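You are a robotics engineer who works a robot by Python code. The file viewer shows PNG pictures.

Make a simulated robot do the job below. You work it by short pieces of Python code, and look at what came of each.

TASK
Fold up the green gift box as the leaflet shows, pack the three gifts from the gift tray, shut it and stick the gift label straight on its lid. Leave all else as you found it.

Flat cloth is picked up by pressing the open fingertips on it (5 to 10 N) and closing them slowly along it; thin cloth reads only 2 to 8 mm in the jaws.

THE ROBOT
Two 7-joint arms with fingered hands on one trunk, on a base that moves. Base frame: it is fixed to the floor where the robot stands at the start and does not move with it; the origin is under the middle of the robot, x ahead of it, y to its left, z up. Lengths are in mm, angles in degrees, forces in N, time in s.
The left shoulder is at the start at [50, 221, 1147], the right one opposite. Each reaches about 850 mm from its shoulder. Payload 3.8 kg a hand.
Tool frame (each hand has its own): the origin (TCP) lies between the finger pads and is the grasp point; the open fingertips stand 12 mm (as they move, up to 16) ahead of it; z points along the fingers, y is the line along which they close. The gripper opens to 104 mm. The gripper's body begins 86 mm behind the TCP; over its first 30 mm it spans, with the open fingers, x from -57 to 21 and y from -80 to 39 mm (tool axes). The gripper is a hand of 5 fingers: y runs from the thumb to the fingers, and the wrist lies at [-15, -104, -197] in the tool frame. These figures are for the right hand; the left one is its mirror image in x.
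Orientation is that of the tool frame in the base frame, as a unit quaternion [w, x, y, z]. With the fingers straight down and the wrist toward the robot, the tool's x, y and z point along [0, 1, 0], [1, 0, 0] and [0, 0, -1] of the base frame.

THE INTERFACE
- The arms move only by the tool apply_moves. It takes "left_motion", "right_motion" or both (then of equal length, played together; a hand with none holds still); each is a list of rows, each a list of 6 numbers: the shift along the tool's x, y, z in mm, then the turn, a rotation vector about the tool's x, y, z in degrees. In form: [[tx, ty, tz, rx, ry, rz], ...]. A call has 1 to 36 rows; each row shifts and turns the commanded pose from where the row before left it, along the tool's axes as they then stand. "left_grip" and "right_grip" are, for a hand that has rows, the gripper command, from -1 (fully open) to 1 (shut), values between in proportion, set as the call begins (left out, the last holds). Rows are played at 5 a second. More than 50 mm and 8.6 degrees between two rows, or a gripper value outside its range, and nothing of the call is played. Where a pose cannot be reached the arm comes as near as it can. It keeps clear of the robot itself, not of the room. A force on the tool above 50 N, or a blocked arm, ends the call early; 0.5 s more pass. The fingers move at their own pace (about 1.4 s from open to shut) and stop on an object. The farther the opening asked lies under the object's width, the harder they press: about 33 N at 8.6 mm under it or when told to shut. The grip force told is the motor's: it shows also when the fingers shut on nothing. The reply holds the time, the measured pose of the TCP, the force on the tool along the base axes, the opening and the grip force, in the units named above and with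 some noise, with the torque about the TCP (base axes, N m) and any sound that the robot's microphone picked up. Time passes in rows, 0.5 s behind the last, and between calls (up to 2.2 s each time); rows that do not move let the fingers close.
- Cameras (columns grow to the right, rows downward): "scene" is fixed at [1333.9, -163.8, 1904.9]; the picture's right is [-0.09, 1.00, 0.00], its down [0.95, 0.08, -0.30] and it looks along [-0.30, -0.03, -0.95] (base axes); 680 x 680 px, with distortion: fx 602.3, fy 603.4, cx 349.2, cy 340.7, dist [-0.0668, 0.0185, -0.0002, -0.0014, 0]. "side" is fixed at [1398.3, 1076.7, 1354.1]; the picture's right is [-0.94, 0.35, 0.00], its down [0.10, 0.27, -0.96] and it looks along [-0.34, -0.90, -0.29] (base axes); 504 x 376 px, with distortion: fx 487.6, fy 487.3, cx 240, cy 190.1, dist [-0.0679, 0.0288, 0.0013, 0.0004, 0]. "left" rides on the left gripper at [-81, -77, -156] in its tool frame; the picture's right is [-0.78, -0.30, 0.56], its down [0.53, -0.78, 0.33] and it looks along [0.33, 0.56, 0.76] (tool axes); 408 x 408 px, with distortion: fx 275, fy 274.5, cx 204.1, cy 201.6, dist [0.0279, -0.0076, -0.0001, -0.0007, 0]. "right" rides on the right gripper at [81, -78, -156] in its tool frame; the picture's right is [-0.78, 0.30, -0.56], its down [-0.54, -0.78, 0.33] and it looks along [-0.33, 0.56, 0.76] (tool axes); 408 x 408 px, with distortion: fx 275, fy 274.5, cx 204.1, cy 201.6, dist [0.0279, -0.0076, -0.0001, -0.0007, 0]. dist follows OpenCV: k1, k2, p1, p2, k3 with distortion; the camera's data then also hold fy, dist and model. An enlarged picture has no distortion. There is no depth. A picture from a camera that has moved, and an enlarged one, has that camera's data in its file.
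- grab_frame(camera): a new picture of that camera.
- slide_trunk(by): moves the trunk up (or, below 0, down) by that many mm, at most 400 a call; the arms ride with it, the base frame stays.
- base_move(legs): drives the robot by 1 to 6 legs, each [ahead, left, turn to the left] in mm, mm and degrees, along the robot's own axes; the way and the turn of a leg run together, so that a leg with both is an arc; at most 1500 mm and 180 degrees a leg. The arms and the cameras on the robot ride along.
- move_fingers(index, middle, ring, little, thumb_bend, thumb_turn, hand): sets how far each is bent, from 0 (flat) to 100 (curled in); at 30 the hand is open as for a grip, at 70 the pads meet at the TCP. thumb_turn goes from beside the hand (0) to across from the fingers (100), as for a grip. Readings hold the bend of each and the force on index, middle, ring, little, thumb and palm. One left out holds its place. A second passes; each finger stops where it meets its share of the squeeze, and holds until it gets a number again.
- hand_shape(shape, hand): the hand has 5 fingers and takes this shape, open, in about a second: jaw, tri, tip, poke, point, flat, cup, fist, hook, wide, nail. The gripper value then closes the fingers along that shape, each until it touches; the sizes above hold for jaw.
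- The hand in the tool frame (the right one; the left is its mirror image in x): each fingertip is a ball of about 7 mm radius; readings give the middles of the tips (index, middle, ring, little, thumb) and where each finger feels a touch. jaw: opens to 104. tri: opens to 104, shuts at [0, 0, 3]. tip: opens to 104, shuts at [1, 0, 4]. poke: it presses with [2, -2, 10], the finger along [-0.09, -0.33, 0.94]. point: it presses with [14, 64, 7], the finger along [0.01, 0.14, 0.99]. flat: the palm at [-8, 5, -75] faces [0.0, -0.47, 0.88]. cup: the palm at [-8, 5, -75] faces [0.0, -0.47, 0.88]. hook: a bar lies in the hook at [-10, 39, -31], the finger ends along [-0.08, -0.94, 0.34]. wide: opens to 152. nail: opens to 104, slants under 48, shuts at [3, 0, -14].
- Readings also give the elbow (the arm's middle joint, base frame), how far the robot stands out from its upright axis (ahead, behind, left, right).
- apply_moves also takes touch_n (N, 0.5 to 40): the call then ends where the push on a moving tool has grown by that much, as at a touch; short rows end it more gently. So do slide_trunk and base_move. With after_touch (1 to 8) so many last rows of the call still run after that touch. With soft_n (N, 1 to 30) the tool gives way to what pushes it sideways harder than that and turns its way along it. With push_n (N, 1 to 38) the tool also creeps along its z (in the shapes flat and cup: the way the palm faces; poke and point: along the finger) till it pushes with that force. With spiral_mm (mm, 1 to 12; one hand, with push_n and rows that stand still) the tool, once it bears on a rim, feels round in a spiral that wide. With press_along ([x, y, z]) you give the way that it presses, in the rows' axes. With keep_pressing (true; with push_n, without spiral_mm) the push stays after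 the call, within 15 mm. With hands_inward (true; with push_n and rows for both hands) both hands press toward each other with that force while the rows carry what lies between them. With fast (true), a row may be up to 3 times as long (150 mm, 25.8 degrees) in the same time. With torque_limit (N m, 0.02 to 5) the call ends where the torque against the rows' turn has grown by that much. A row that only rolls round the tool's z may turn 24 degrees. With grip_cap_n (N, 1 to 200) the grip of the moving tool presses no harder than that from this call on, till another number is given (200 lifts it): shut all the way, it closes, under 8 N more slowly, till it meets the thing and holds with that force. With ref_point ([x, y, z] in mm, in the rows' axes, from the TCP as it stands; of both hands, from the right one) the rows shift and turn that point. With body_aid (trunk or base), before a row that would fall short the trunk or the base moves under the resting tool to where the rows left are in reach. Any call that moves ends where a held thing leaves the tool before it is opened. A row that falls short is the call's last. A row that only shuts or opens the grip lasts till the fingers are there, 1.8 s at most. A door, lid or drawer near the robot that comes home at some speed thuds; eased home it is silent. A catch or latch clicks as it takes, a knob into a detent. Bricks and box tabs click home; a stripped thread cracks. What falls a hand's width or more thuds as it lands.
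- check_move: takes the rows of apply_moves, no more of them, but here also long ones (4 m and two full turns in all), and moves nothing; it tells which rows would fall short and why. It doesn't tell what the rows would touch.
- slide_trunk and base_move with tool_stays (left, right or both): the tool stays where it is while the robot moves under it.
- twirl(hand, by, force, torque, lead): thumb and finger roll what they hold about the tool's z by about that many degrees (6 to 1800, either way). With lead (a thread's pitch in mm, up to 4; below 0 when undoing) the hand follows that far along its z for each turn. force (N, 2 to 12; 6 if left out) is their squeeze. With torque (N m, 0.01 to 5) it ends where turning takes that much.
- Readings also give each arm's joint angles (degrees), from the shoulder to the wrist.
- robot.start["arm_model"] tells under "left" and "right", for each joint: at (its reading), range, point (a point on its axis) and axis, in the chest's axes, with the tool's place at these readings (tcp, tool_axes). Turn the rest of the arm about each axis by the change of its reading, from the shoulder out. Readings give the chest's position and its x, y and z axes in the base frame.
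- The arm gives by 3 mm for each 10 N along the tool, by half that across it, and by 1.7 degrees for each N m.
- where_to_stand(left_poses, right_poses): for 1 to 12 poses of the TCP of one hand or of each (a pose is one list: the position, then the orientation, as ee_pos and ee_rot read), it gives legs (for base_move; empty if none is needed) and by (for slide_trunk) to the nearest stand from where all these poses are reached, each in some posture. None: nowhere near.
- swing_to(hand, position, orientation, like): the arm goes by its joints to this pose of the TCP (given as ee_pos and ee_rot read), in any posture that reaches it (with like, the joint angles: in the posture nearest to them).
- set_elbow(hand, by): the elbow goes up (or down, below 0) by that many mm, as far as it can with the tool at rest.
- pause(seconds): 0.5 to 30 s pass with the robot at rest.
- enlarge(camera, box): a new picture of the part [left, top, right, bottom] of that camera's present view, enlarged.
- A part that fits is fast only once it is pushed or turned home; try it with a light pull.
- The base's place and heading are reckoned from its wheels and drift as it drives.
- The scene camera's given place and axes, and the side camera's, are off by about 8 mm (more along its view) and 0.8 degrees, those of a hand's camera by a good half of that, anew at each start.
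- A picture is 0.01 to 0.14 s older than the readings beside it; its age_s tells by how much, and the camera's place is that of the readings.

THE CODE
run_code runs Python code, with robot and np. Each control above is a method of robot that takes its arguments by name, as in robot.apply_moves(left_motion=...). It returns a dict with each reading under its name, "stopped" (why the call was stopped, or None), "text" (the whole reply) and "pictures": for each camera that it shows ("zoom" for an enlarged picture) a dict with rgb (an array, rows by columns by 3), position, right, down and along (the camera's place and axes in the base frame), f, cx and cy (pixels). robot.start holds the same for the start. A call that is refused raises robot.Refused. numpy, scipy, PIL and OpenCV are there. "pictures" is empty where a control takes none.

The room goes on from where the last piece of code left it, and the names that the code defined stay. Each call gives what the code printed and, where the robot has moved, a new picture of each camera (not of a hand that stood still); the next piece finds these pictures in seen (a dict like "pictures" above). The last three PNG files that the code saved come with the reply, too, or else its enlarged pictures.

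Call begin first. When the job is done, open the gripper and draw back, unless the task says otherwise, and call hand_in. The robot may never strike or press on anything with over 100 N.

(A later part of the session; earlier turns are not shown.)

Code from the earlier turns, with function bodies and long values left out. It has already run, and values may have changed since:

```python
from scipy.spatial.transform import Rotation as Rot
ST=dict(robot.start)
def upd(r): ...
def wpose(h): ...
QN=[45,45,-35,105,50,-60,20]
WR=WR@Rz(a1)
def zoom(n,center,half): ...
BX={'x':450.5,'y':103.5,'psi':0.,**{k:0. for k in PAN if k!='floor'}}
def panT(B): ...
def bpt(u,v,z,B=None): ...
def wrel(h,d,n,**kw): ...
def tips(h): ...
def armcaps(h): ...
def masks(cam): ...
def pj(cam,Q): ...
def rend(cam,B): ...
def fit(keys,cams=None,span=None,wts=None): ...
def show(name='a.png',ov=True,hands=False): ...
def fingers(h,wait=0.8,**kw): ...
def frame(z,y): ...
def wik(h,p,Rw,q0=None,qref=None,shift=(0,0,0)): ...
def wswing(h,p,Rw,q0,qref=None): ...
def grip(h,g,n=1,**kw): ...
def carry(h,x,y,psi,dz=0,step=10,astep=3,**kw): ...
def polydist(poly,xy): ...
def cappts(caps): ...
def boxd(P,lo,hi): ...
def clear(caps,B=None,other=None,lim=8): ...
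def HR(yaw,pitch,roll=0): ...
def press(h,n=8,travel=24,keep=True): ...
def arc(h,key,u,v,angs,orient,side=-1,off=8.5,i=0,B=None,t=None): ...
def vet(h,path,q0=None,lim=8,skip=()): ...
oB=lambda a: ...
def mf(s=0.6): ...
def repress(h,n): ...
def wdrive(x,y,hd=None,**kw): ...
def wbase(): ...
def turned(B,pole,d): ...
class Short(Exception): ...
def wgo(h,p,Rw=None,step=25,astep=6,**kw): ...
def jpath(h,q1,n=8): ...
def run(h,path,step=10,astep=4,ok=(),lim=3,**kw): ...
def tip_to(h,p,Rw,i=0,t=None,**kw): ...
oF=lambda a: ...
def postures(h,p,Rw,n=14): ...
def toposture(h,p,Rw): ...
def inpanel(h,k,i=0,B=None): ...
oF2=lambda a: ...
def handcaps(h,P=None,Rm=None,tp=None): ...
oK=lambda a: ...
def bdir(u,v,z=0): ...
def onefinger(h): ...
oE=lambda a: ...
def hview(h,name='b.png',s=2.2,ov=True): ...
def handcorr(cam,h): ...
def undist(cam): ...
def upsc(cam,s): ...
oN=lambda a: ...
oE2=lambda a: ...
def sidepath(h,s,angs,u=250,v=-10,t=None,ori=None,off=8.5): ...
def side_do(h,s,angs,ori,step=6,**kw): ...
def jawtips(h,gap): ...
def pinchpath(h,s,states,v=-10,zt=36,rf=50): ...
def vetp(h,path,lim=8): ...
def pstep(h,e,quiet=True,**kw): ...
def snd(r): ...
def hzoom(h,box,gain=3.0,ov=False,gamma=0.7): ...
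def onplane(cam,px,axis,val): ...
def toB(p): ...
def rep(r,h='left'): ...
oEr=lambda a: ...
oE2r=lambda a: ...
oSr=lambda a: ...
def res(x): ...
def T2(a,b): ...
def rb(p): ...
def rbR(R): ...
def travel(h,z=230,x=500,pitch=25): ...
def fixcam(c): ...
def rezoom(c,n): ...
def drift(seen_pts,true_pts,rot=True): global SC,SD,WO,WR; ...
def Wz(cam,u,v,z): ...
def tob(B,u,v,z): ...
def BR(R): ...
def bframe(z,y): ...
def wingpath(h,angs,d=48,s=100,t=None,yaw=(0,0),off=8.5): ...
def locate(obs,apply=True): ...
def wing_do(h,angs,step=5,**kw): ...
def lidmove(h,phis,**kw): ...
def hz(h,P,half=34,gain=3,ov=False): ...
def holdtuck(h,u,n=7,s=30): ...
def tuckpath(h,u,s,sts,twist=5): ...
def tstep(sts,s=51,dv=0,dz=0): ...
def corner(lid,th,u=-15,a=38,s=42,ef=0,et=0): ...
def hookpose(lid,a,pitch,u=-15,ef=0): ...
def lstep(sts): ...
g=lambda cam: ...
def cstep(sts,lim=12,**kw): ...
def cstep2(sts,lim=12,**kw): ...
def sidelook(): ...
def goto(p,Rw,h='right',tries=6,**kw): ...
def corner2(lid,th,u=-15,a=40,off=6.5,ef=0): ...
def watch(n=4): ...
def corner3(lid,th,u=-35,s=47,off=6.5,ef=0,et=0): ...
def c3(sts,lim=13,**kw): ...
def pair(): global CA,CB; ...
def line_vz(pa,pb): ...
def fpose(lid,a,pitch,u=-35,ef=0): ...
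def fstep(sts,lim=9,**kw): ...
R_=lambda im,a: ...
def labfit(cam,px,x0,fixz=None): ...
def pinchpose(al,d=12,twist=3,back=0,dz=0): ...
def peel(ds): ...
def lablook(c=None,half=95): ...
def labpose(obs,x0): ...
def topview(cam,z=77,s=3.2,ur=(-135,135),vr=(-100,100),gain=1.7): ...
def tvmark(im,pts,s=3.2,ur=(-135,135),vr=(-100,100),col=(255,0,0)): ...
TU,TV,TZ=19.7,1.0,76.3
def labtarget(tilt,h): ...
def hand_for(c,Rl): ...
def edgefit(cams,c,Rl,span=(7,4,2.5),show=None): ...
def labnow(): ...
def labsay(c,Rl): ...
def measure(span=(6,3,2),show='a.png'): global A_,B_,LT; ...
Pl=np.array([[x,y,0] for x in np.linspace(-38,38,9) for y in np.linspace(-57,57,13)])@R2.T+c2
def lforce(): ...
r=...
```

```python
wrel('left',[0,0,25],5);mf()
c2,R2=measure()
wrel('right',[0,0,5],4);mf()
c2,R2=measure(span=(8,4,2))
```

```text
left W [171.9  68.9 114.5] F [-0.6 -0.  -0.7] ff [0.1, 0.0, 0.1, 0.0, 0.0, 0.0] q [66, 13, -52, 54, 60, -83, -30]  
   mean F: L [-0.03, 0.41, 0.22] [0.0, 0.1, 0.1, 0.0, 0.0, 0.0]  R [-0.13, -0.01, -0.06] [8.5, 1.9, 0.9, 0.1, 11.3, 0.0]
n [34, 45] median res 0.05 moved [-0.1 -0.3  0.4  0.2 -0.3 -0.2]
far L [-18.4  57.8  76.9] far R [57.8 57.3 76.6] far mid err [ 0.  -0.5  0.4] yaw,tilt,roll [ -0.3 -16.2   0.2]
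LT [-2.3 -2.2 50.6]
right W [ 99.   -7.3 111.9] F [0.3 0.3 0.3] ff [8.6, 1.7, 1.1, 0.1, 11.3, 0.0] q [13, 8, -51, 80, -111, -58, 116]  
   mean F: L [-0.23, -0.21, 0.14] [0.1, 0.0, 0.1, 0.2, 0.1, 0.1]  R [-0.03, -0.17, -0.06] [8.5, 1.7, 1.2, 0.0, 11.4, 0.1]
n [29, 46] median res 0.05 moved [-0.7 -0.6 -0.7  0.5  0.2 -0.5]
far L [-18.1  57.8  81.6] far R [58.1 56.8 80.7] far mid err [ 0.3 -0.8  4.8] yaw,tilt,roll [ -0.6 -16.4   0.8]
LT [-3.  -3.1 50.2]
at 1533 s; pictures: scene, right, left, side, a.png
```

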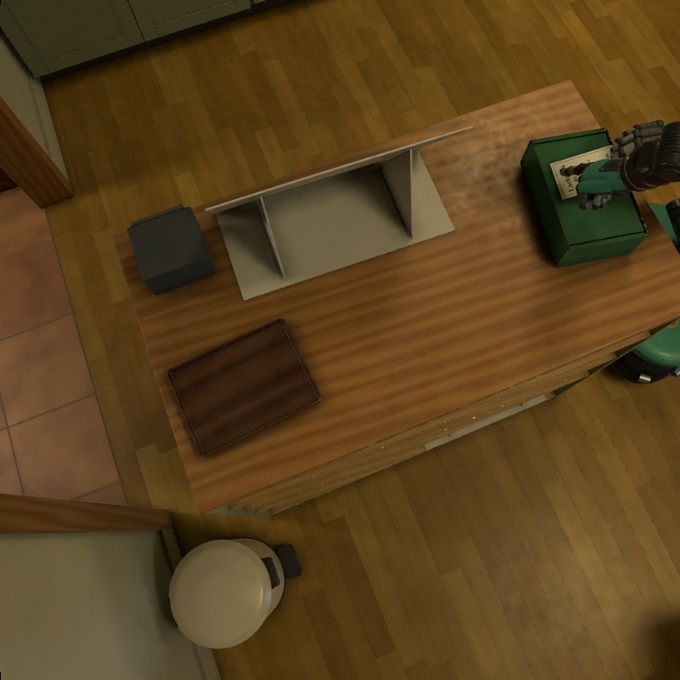

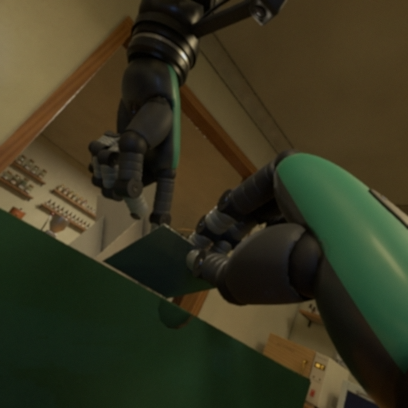

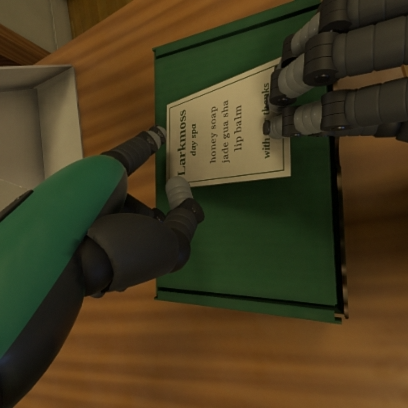

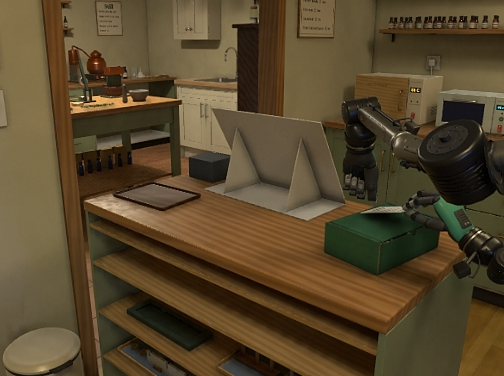

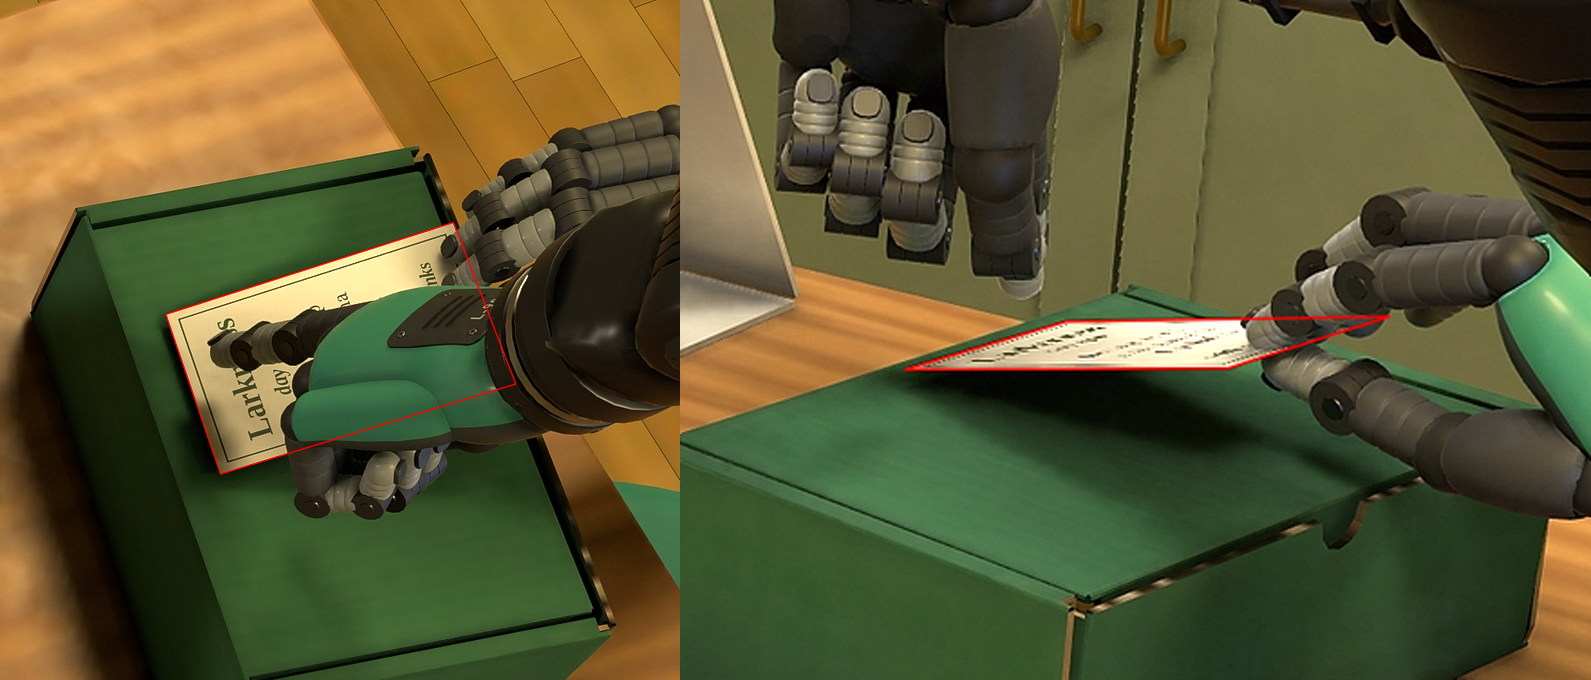

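```python
wrel('left',bdir(-75,0,25),6)
upd(robot.hand_shape(shape='point',hand='left'));upd(robot.pause(seconds=0.8));tp=np.array(ST['left_fingertips']);print(tp,ST['left_bend'])
for yaw in(-45,-60):
  for pitch in(43,52):
    Rw=BR(HR(yaw,pitch,0));p=bpt(TU,49,TZ+10)-Rw@tp[0]
    q,e,a,pts=wik('left',p,Rw,QN,QN);caps=handcaps('left',p,Rw,tp)+[(pts[5],pts[3],38,'fore')]
    P_,R_r,N_=cappts([c for c in caps if c[3]!='f0d']);dl=(np.linalg.norm(P_[:,None]-Pl[None],axis=-1).min(1)-R_r).min()
    print(yaw,pitch,np.round(q).astype(int).tolist(),round(e,1),'label %.0f'%dl,{'%s-%s'%k:v for k,v in clear(caps,BX,handcaps('right')+armcaps('right'),25).items() if k[0]!='f0d'})
RLF=BR(HR(-58,46));pf=bpt(-50,52,TZ+7)-RLF@tp[0]
run('left',[(pf+[0,0,10],RLF)],step=10,astep=4,lim=3)
r=wrel('left',[0,0,-18],18,touch_n=2.2);r=repress('left',4)
def lwatch(n=6):
    for k in range(n):
        r=upd(robot.pause(seconds=0.5));print(r['left_fingertips'][0],r['left_finger forces'],np.round(WR.T@np.array(r['left_mean force']),1),np.round(toB(tips('left')[0]),1))
lwatch()
```

```text
left W [185.9 142.3 140.8] F [-0.7  0.1  0.1] ff [0.0, 0.0, 0.0, 0.0, 0.1, 0.0] q [66, 22, -48, 58, 63, -88, -35]  
[[-13.3  59.    2.2]
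 [ 10.3  -7.3 -57.5]
 [ 24.6  -9.  -62.9]
 [ 37.  -10.4 -67. ]
 [-17.3  31.3 -26.8]] [29.0, 100.0, 100.0, 100.0, 98.0, 87.0]
-45 43 [58, 17, -51, 65, 55, -71, -13] 0.1 label 24 {}
-45 52 [65, 9, -52, 53, 54, -79, -15] 0.1 label 28 {}
-60 43 [62, 12, -47, 52, 62, -73, -36] 0.1 label 25 {}
-60 52 [68, 4, -48, 40, 57, -79, -37] 0.2 label 29 {}
left W [197.4  97.6 104.7] F [ 0.2 -0.1  0.1] ff [0.0, 0.0, 0.0, 0.0, 0.1, 0.0] q [63, 18, -46, 54, 64, -77, -38]  
left W [200.1  97.6  93.9] F [ 0.6 -0.2 -0.5] ff [0.0, 0.0, 0.0, 0.0, 0.1, 0.1] q [62, 17, -46, 52, 63, -76, -40] STOP stopped in row 14 (left hand): the force on the tool changed by as much as was asked; the commanded pose now lies on the row's line, as far along as the tool got 
left W [199.2  97.6  92.1] F [-0.1  0.3  3.3] ff [3.8, 0.1, 0.0, 0.0, 0.0, 0.1] q [62, 18, -46, 52, 63, -76, -40]  
[-13.9, 62.8, 0.0] [3.8, 0.0, 0.1, 0.0, 0.0, 0.0] [0.  0.2 3.9] [-46.   54.4  80.4]
[-13.9, 62.8, 0.0] [2.7, 0.0, 0.0, 0.0, 0.0, 0.0] [0.1 0.4 3.5] [-46.   54.4  80.2]
[-14.2, 62.9, -1.7] [4.2, 0.0, 0.0, 0.1, 0.0, 0.0] [-0.5  0.8  3.5] [-45.   54.4  81.6]
[-14.4, 61.8, -0.1] [4.6, 0.1, 0.0, 0.0, 0.1, 0.1] [-0.4  0.9  4.5] [-45.9  53.3  80.9]
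[-14.4, 61.8, -0.1] [4.0, 0.0, 0.0, 0.0, 0.0, 0.0] [-0.2 -0.   4.5] [-46.   53.8  80.7]
[-14.4, 61.8, -0.1] [4.2, 0.1, 0.0, 0.1, 0.1, 0.1] [-0.2  0.5  4.2] [-46.   53.8  80.7]
at 1546 s; pictures: scene, left, side
```

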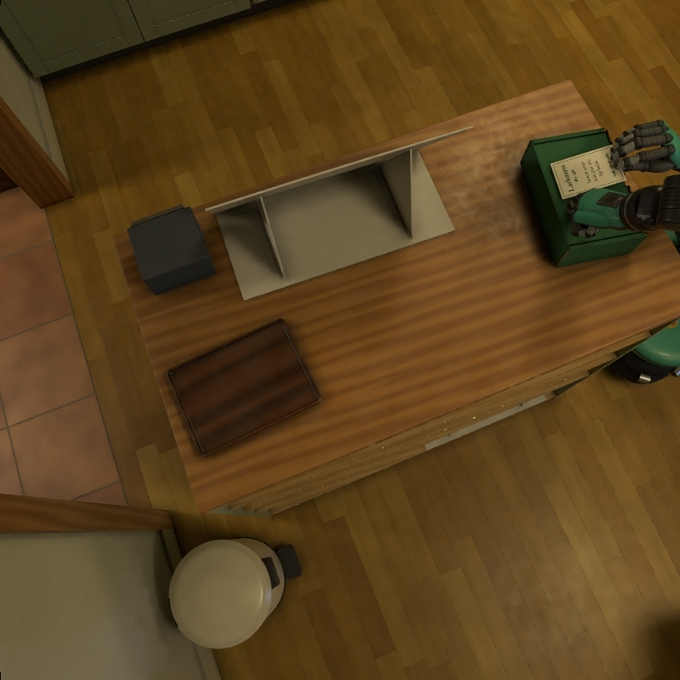

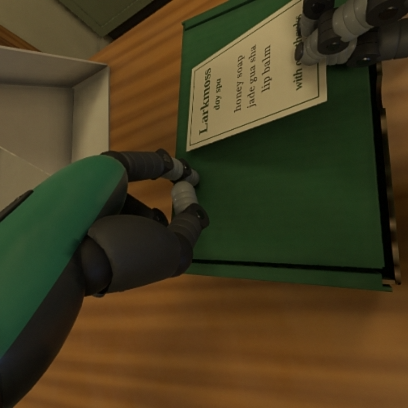

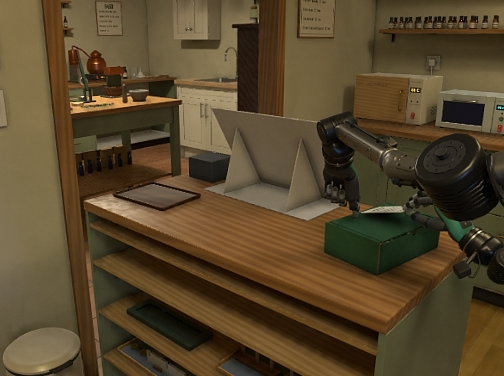

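```python
wrel('left',[0,0,28],6)
c2,R2=measure()
run('right',[hand_for(*labtarget(16.5,3))],step=3,astep=2);upd(robot.pause(seconds=0.5));c2,R2=measure()
e=toB(c2+R2@np.array([0,57.1,0]))-[TU,TV+57.1,TZ]
wrel('right',bdir(-e[0],-e[1]-0.2,-e[2]-1.5),5);c2,R2=measure()
TP=np.array([-14.2,62,-0.1]);pf=bpt(TU-2,51,TZ+8)-RLF@TP
run('left',[(pf+[0,0,20],RLF),(pf+[0,0,8],RLF)],step=8,astep=4,lim=3)
r=wrel('left',[0,0,-14],14,touch_n=2.2);r=repress('left',3.5);lwatch(4);c2,R2=measure()
```

```text
left W [198.6  96.8 119.6] F [ 0.1  0.2 -0.3] ff [0.1, 0.1, 0.1, 0.1, 0.0, 0.0] q [63, 18, -45, 54, 63, -79, -38]  
n [38, 43] median res 0.07 moved [ 0.6  0.   0.5 -0.2  0.1  0.2]
far L [-18.2  58.   81.7] far R [57.9 57.1 81. ] far mid err [ 0.2 -0.5  5. ] yaw,tilt,roll [ -0.5 -16.4   0.5]
LT [-2.9 -2.5 50.6]
right W [ 99.   -8.3 109.8] F [-0.  -0.7  0.8] ff [8.6, 1.0, 1.3, 0.0, 11.1, 0.0] q [13, 8, -51, 80, -111, -57, 116]  
n [38, 45] median res 0.06 moved [-0.6 -0.  -0.1  0.   0.1 -0.1]
far L [-18.2  57.9  79.4] far R [58.  57.8 79.4] far mid err [ 0.2 -0.3  3.1] yaw,tilt,roll [ -0.1 -16.5  -0. ]
LT [-3.  -2.7 50.1]
right W [ 98.8  -7.2 105.1] F [-1.  -0.6 -0.2] ff [8.8, 1.8, 0.8, 0.0, 11.7, 0.0] q [13, 8, -52, 79, -112, -58, 117]  
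n [37, 46] median res 0.04 moved [ 0.2 -0.4  1.3 -0.4 -0.5  0.7]
far L [-19.4  57.4  76.6] far R [56.8 58.1 77. ] far mid err [-1.  -0.4  0.5] yaw,tilt,roll [  0.5 -16.   -0.3]
LT [-3.3 -1.4 50.1]
left W [185.2  36.3 104.1] F [-0.6  0.1 -0.3] ff [0.0, 0.0, 0.1, 0.0, 0.0, 0.1] q [64, 11, -48, 51, 60, -76, -34]  
left W [184.8  35.3  97.1] F [-0.3 -0.1  1.1] ff [1.0, 0.1, 0.1, 0.0, 0.1, 0.0] q [63, 11, -47, 51, 60, -75, -34] STOP stopped in row 8 (left hand): the force on the tool changed by as much as was asked; the commanded pose now lies on the row's line, as far along as the tool got 
left W [184.6  35.5  96.7] F [0.8 0.2 3.3] ff [3.4, 0.1, 0.0, 0.0, 0.1, 0.0] q [63, 11, -47, 51, 60, -75, -34]  
[-13.7, 63.4, -0.5] [2.8, 0.0, 0.0, 0.0, 0.0, 0.0] [ 1.5 -0.1  3.2] [18.3 52.6 85.2]
[-13.6, 63.5, -1.1] [2.7, 0.0, 0.1, 0.1, 0.1, 0.1] [ 1.1 -0.6  2.5] [18.7 52.8 85.8]
[-13.9, 61.5, 0.0] [3.2, 0.0, 0.0, 0.0, 0.1, 0.1] [ 0.7 -0.7  3.8] [17.1 51.  85.3]
[-12.7, 61.0, -0.4] [3.5, 0.0, 0.0, 0.0, 0.0, 0.0] [ 0.9 -0.1  3.7] [15.7 53.5 87. ]
n [29, 40] median res 0.08 moved [ 0.  -0.1 -0.3  0.1 -0.1 -0.4]
far L [-19.   57.3  76.4] far R [57.2 57.5 76.6] far mid err [-0.6 -0.7  0.2] yaw,tilt,roll [  0.1 -16.   -0.1]
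LT [-3.4 -1.7 50.2]
at 1557 s; pictures: scene, right, left, side, a.png
```

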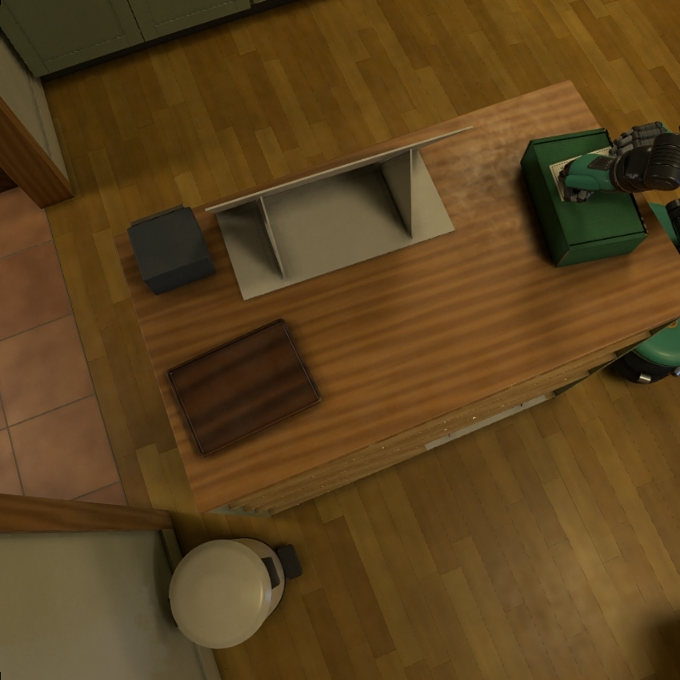

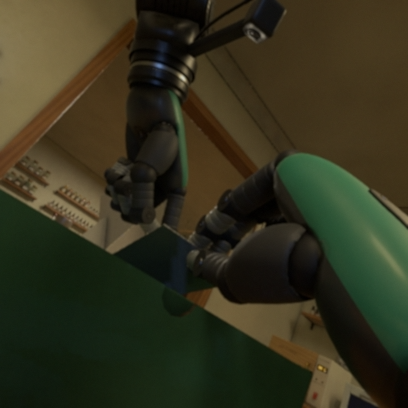

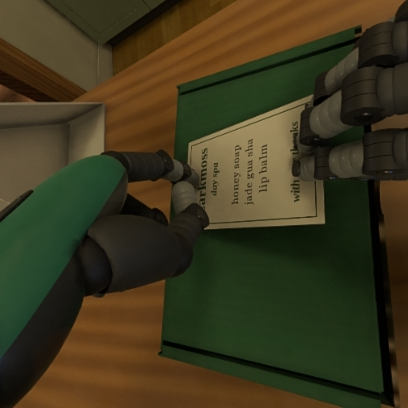

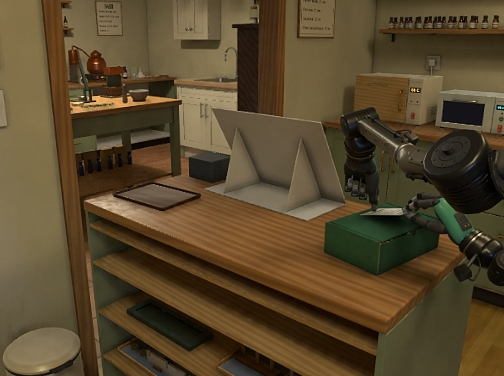

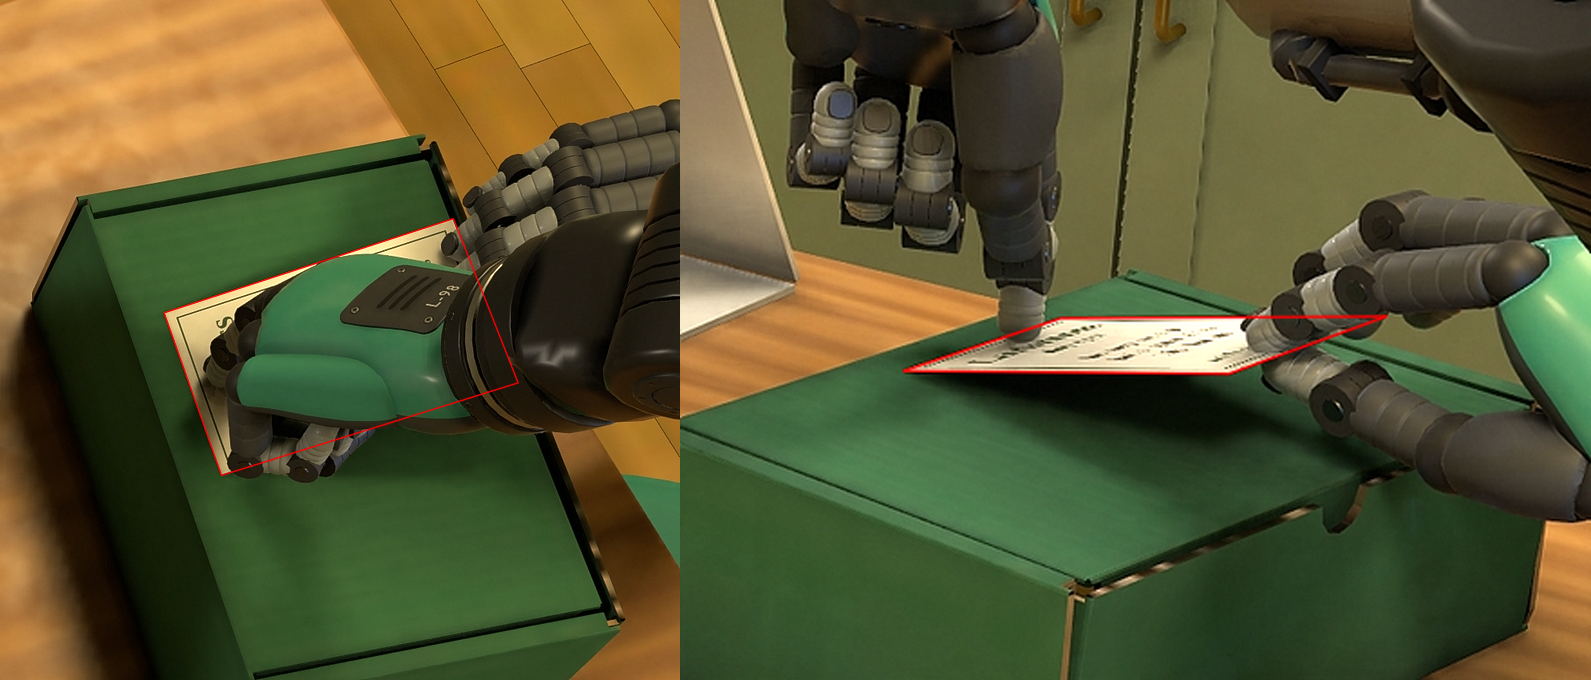

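```python
grip('right',1-12/52,2,grip_cap_n=15)
p,Rm=wpose('right');t=tips('right')[4];print('thumb',toB(t))
M=Rot.from_rotvec(bdir(1,0)*np.radians(-8)).as_matrix()
P1=(M@(p-t)+t+bdir(0,-5,-3),M@Rm);P2=(P1[0]+bdir(0,-16,-1),P1[1]);P3=(P1[0]+bdir(0,-45,6),P1[1])
print(clear(handcaps('right',*P1),BX,None,20),clear(handcaps('right',*P2),BX,None,20))
goto(*P1,step=2.5,astep=2);c2,R2=edgefit([zoom('scene',c2,130),zoom('side',c2,100)],c2,R2,span=(10,6,3),show='b.png');labsay(c2,R2)
goto(*P2,step=2,astep=2);goto(*P3,step=8,astep=2);mf()
c2,R2=edgefit([zoom('scene',c2,130),zoom('side',c2,100)],*labtarget(0,0.3),span=(10,6,3),show='a.png');labsay(c2,R2)
```

```text
right W [ 98.6  -7.1 105.1] F [-0.2  0.4  0.3] ff [0.0, 0.0, 0.0, 0.0, 0.5, 0.0] q [13, 8, -52, 79, -112, -58, 117]  
   open 10.3 force 0.1
thumb [ 16.2 -46.   90.6]
{('thd', 'front'): 8, ('thp', 'front'): 18, ('thd', 'lid'): 2, ('thd', 'tuck'): 5} {('thd', 'front'): 4, ('thd', 'lid'): 1, ('thd', 'tuck'): 1}
n [25, 53] median res 0.05 moved [-1.8  0.2 -5.8 -1.1 -6.   0.1]
far L [-19.   56.8  76.5] far R [57.2 57.  76.6] far mid err [-0.6 -1.2  0.3] yaw,tilt,roll [ 0.2 -9.9 -0.1]
   mean F: L [-0.4, 0.64, 3.19] [3.5, 0.0, 0.1, 0.1, 0.0, 0.1]  R [0.26, 0.63, 0.37] [0.2, 0.1, 0.0, 0.1, 0.0, 0.1]
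n [21, 58] median res 0.04 moved [-1.2  1.1 -0.1  0.  -0.3  0.2]
far L [-19.4  56.6  76.9] far R [56.8 56.9 76.7] far mid err [-1.  -1.4  0.5] yaw,tilt,roll [0.2 0.3 0.1]
at 1564 s; pictures: scene, right, left, side, b.png, a.png
```

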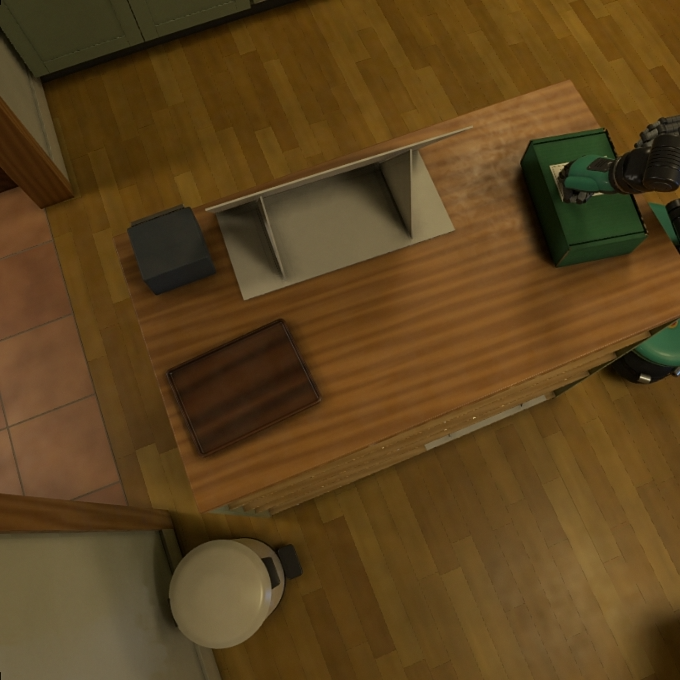

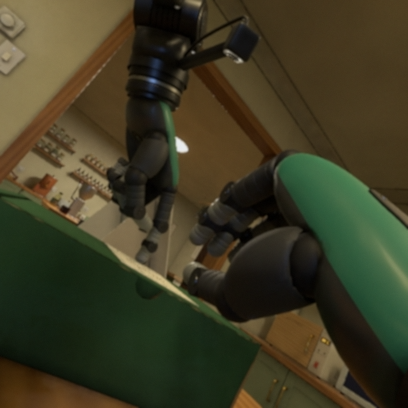

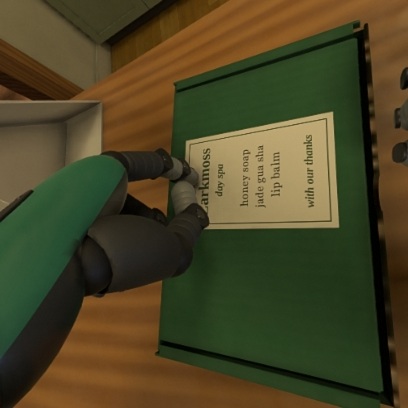

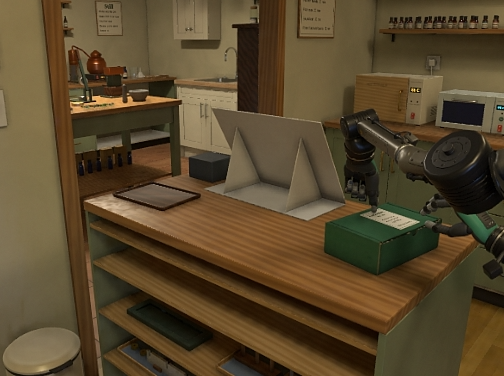

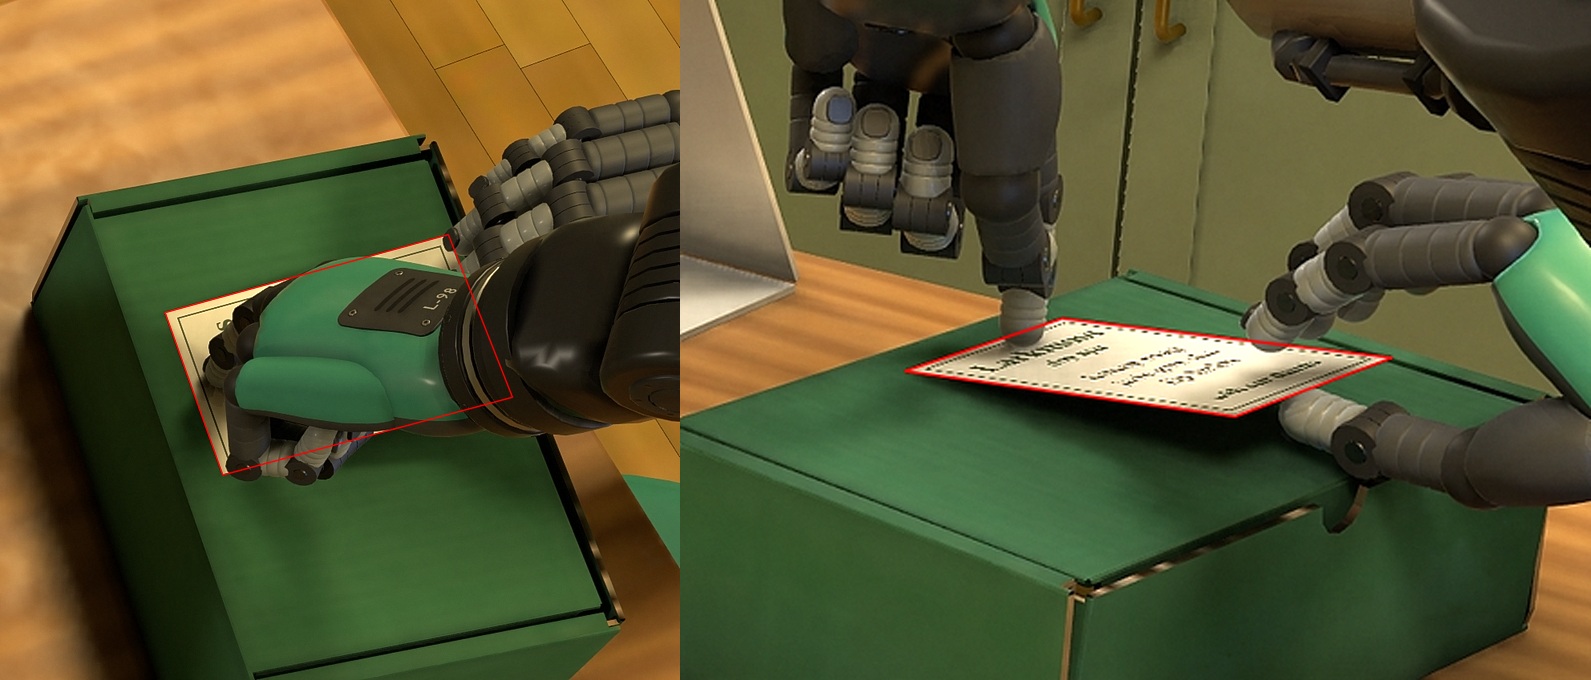

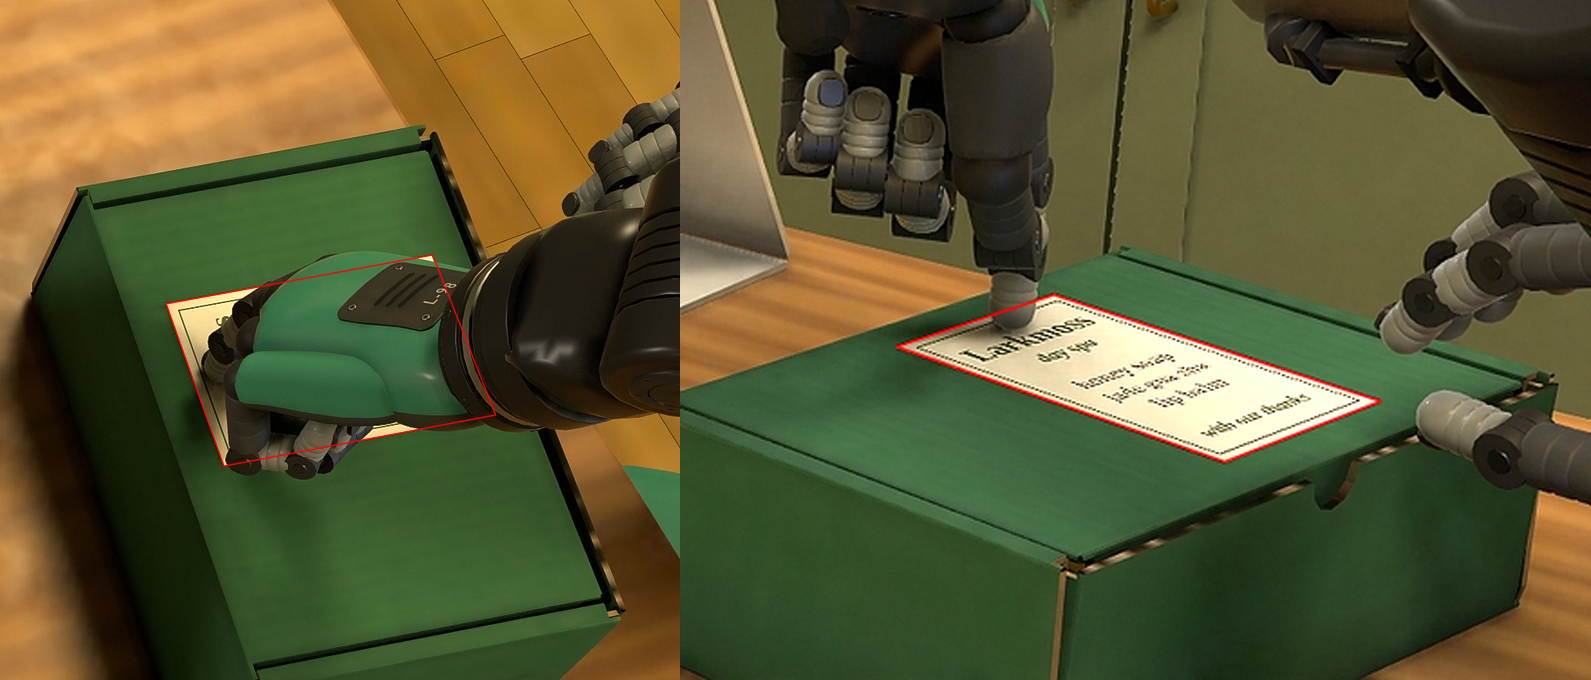

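```python
p,Rm=wpose('right');run('right',[(p+bdir(20,-20,40),Rm),(bpt(190,-70,190),BR(HR(10,5)))],step=14,astep=5,ok='*')
grip('right',-1,1,grip_cap_n=200)
r=repress('left',8);upd(robot.pause(seconds=1.5));mf();snd(r)
def dab(u,v,n=7,hold=1.0):
    t=toB(tips('left')[0]);wrel('left',[0,0,max(4,TZ+16-t[2])],3)
    pf=bpt(u-2,v+4,TZ+11)-RLF@TP;run('left',[(pf+[0,0,4],RLF),(pf,RLF)],step=10,ok='*',quiet=True)
    r=upd(robot.apply_moves(left_motion=[[0]*6]*8,push_n=n,press_along=[float(x) for x in wpose('left')[1].T@[0,0,-1]],keep_pressing=True))
    r2=upd(robot.pause(seconds=hold));print((u,v),'tip',np.round(toB(tips('left')[0]),1),'F',np.round(WR.T@np.array(r2['left_mean force']),1),r['stopped'] or '');snd(r);snd(r2)
dab(TU,22)
c2,R2=edgefit([zoom('scene',c2,130),zoom('side',c2,100)],c2,R2,span=(6,3),show='b.png');labsay(c2,R2)
dab(TU,0)
c2,R2=edgefit([zoom('scene',c2,130),zoom('side',c2,100)],c2,R2,span=(6,3),show='a.png');labsay(c2,R2)
```

```text
right W [  44.5 -174.9  188.7] F [-0.1  0.2 -0.7] ff [0.1, 0.1, 0.0, 0.0, 0.0, 0.0] q [11, 44, -22, 130, 9, -57, 40]  
right W [  44.2 -174.5  188.7] F [ 0.5  0.1 -0.4] ff [0.0, 0.0, 0.0, 0.0, 0.1, 0.0] q [11, 44, -22, 130, 9, -57, 40]  
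   open 96.5 force 0.1
left W [185.1  35.1  93.4] F [-0.8  1.9  7.4] ff [7.6, 0.1, 0.0, 0.1, 0.0, 0.0] q [62, 11, -47, 50, 60, -74, -35]  
   mean F: L [-0.47, 2.3, 7.57] [7.0, 0.0, 0.1, 0.0, 0.1, 0.0]  R [-0.14, -0.07, 0.05] [0.1, 0.0, 0.0, 0.0, 0.0, 0.0]
left W [184.2  35.5  99.6] F [-0.8  0.7 -0.5] ff [0.0, 0.0, 0.0, 0.0, 0.0, 0.1] q [63, 11, -47, 51, 60, -75, -34]  
(19.7, 22) tip [16.2 27.6 82.2] F [-0.4  2.6  6.7] 
n [31, 62] median res 0.03 moved [-0.   0.  -1.9 -0.3 -1.4 -0.1]
far L [-19.4  56.6  76.5] far R [56.8 56.8 76.4] far mid err [-1.  -1.4  0.1] yaw,tilt,roll [0.1 1.8 0.1]
left W [161.3  39.4  98.3] F [-0.2  1.   0.2] ff [0.1, 0.0, 0.0, 0.0, 0.0, 0.0] q [59, 15, -47, 62, 58, -77, -29]  
(19.7, 0) tip [18.8  3.4 79.6] F [-1.4  2.2  7.2] 
n [36, 62] median res 0.04 moved [ 0.  -0.  -0.   0.  -0.1 -0.1]
far L [-19.3  56.7  76.5] far R [56.9 56.8 76.3] far mid err [-0.9 -1.4  0.1] yaw,tilt,roll [0.1 1.9 0.1]
at 1590 s; pictures: scene, right, left, side, b.png, a.png
```

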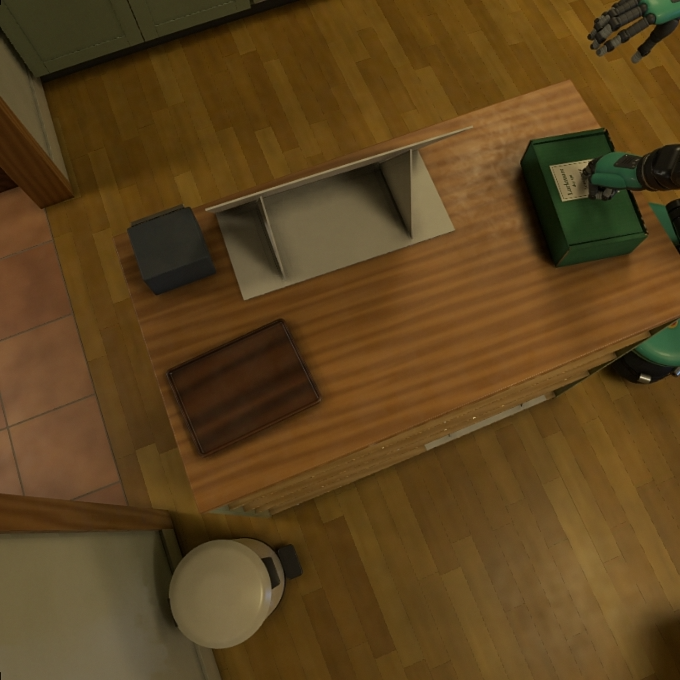

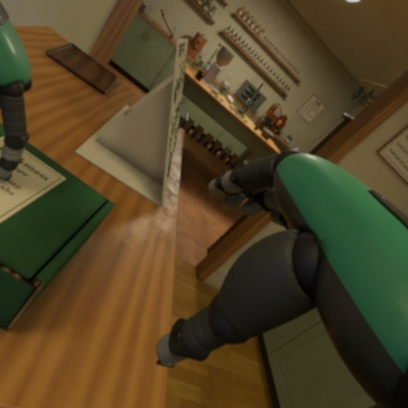

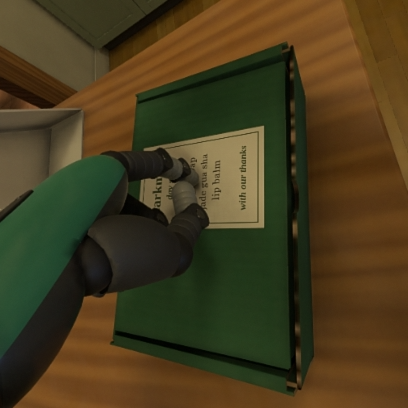

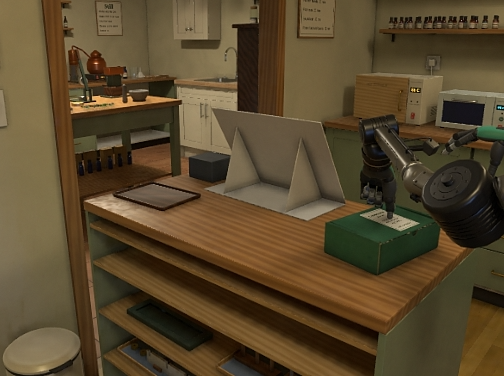

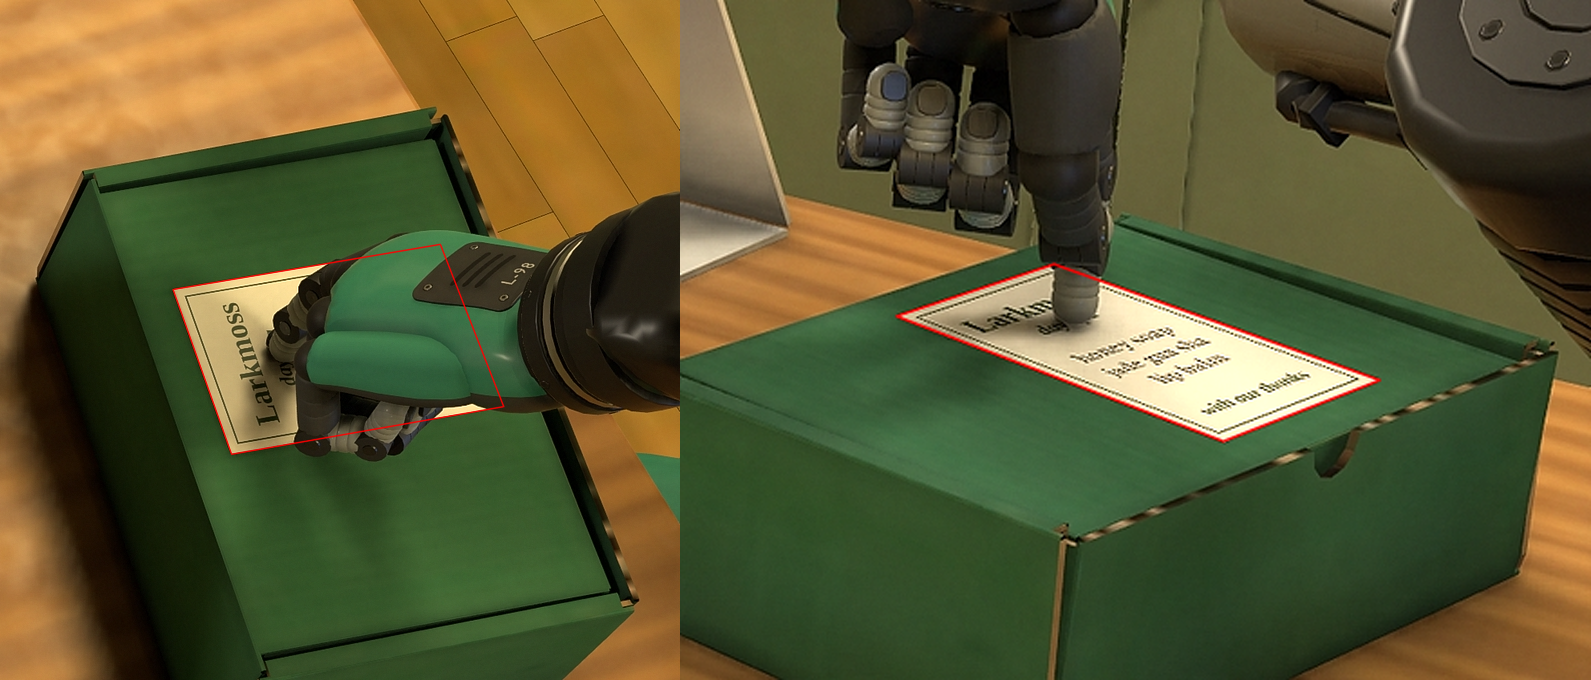

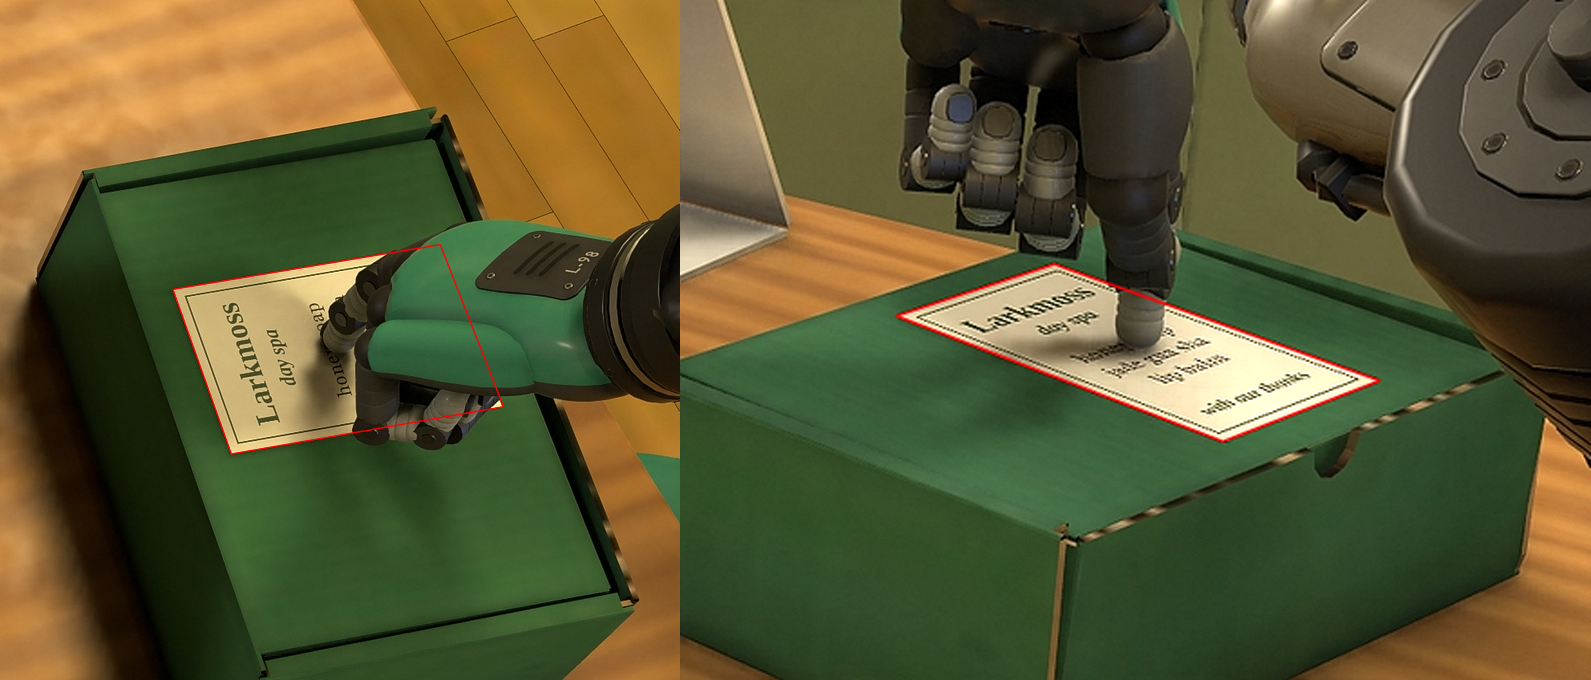

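```python
for u,v in((0,-24),(0,-46),(28,-46),(28,-22),(28,0),(28,24),(28,46),(-28,46),(-28,24),(-28,0),(-28,-22),(-28,-46)):
    dab(TU-1+u,v,7,0.7)
c2,R2=edgefit([zoom('scene',c2,130),zoom('side',c2,100)],c2,R2,span=(6,3),show='a.png');labsay(c2,R2)
```

```text
left W [138.3  42.7 100.4] F [-0.3 -0.8  0.6] ff [0.1, 0.1, 0.0, 0.0, 0.1, 0.0] q [55, 18, -47, 71, 58, -79, -25]  
(18.7, -24) tip [ 17.  -20.   80.3] F [-0.9  1.9  6.6] 
left W [115.6  48.9 100.3] F [-0.4  1.1  0.6] ff [0.0, 0.1, 0.1, 0.0, 0.0, 0.0] q [52, 22, -46, 79, 57, -80, -21]  
(18.7, -46) tip [ 16.8 -42.3  78.5] F [-0.7  2.   6.3] 
left W [ 91.7  52.9 100.9] F [ 0.8  0.4 -0.3] ff [0.0, 0.0, 0.1, 0.0, 0.0, 0.1] q [49, 24, -46, 86, 57, -81, -18]  
(46.7, -46) tip [ 44.9 -41.4  78.1] F [-1.2  2.3  7.3] 
left W [ 89.3  23.7 100.9] F [-0.6 -0.5  0. ] ff [0.0, 0.0, 0.0, 0.0, 0.1, 0.0] q [50, 20, -48, 84, 55, -81, -16]  
(46.7, -22) tip [ 45.4 -18.5  78.6] F [-0.6  1.2  6.2] 
left W [111.6  21.   99.8] F [ 0.7 -0.9 -0.4] ff [0.0, 0.0, 0.0, 0.0, 0.0, 0.0] q [53, 18, -47, 77, 55, -80, -20]  
(46.7, 0) tip [46.   2.7 80.5] F [-0.8  1.7  6.6] 
left W [133.2  18.   99.9] F [-0.7  0.6  0.6] ff [0.1, 0.0, 0.0, 0.1, 0.0, 0.0] q [56, 15, -47, 69, 55, -79, -23]  
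(46.7, 24) tip [48.  28.1 81.1] F [-1.2  2.5  7.6] 
left W [157.8  11.2 100.1] F [ 0.1 -0.5 -0.7] ff [0.1, 0.1, 0.1, 0.0, 0.1, 0.0] q [59, 11, -47, 59, 56, -77, -28]  
(46.7, 46) tip [43.5 52.1 82.1] F [0.1 1.9 7. ] 
left W [177.9   9.2  99.4] F [-0.4  0.5  0.1] ff [0.1, 0.0, 0.0, 0.0, 0.0, 0.0] q [63, 7, -46, 50, 56, -75, -32]  
(-9.3, 46) tip [-11.5  50.8  81.1] F [-1.   1.6  6.1] 
left W [189.1  64.  101.2] F [ 0.8  0.5 -0.5] ff [0.0, 0.1, 0.0, 0.0, 0.0, 0.0] q [61, 13, -44, 53, 58, -78, -36]  
(-9.3, 24) tip [-11.5  29.9  82.2] F [-1.5  1.3  6.6] 
left W [167.8  66.1  97.7] F [-0.2  0.2 -0.3] ff [0.0, 0.0, 0.0, 0.0, 0.1, 0.1] q [57, 17, -43, 63, 58, -79, -32]  
(-9.3, 0) tip [-12.1   7.2  81.2] F [0.2 1.6 6.7] 
left W [144.   72.   99.1] F [0.1 0.2 0.1] ff [0.1, 0.0, 0.0, 0.1, 0.0, 0.0] q [53, 20, -43, 72, 57, -80, -28]  
(-9.3, -22) tip [-13.5 -17.6  79.5] F [-0.9  2.2  7.1] 
left W [122.3  77.9  99.8] F [0.2 0.2 0.2] ff [0.1, 0.0, 0.0, 0.0, 0.0, 0.0] q [50, 23, -42, 80, 57, -82, -25]  
(-9.3, -46) tip [ -8.8 -40.4  79.3] F [-1.1  1.9  7.6] 
n [58, 51] median res 0.12 moved [ 0.2 -0.3 -0.1 -0.1 -0.4  0.2]
far L [-19.2  56.8  76.8] far R [57.  57.2 76.6] far mid err [-0.8 -1.1  0.4] yaw,tilt,roll [0.3 2.2 0.1]
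at 1657 s; pictures: scene, left, side, a.png
```

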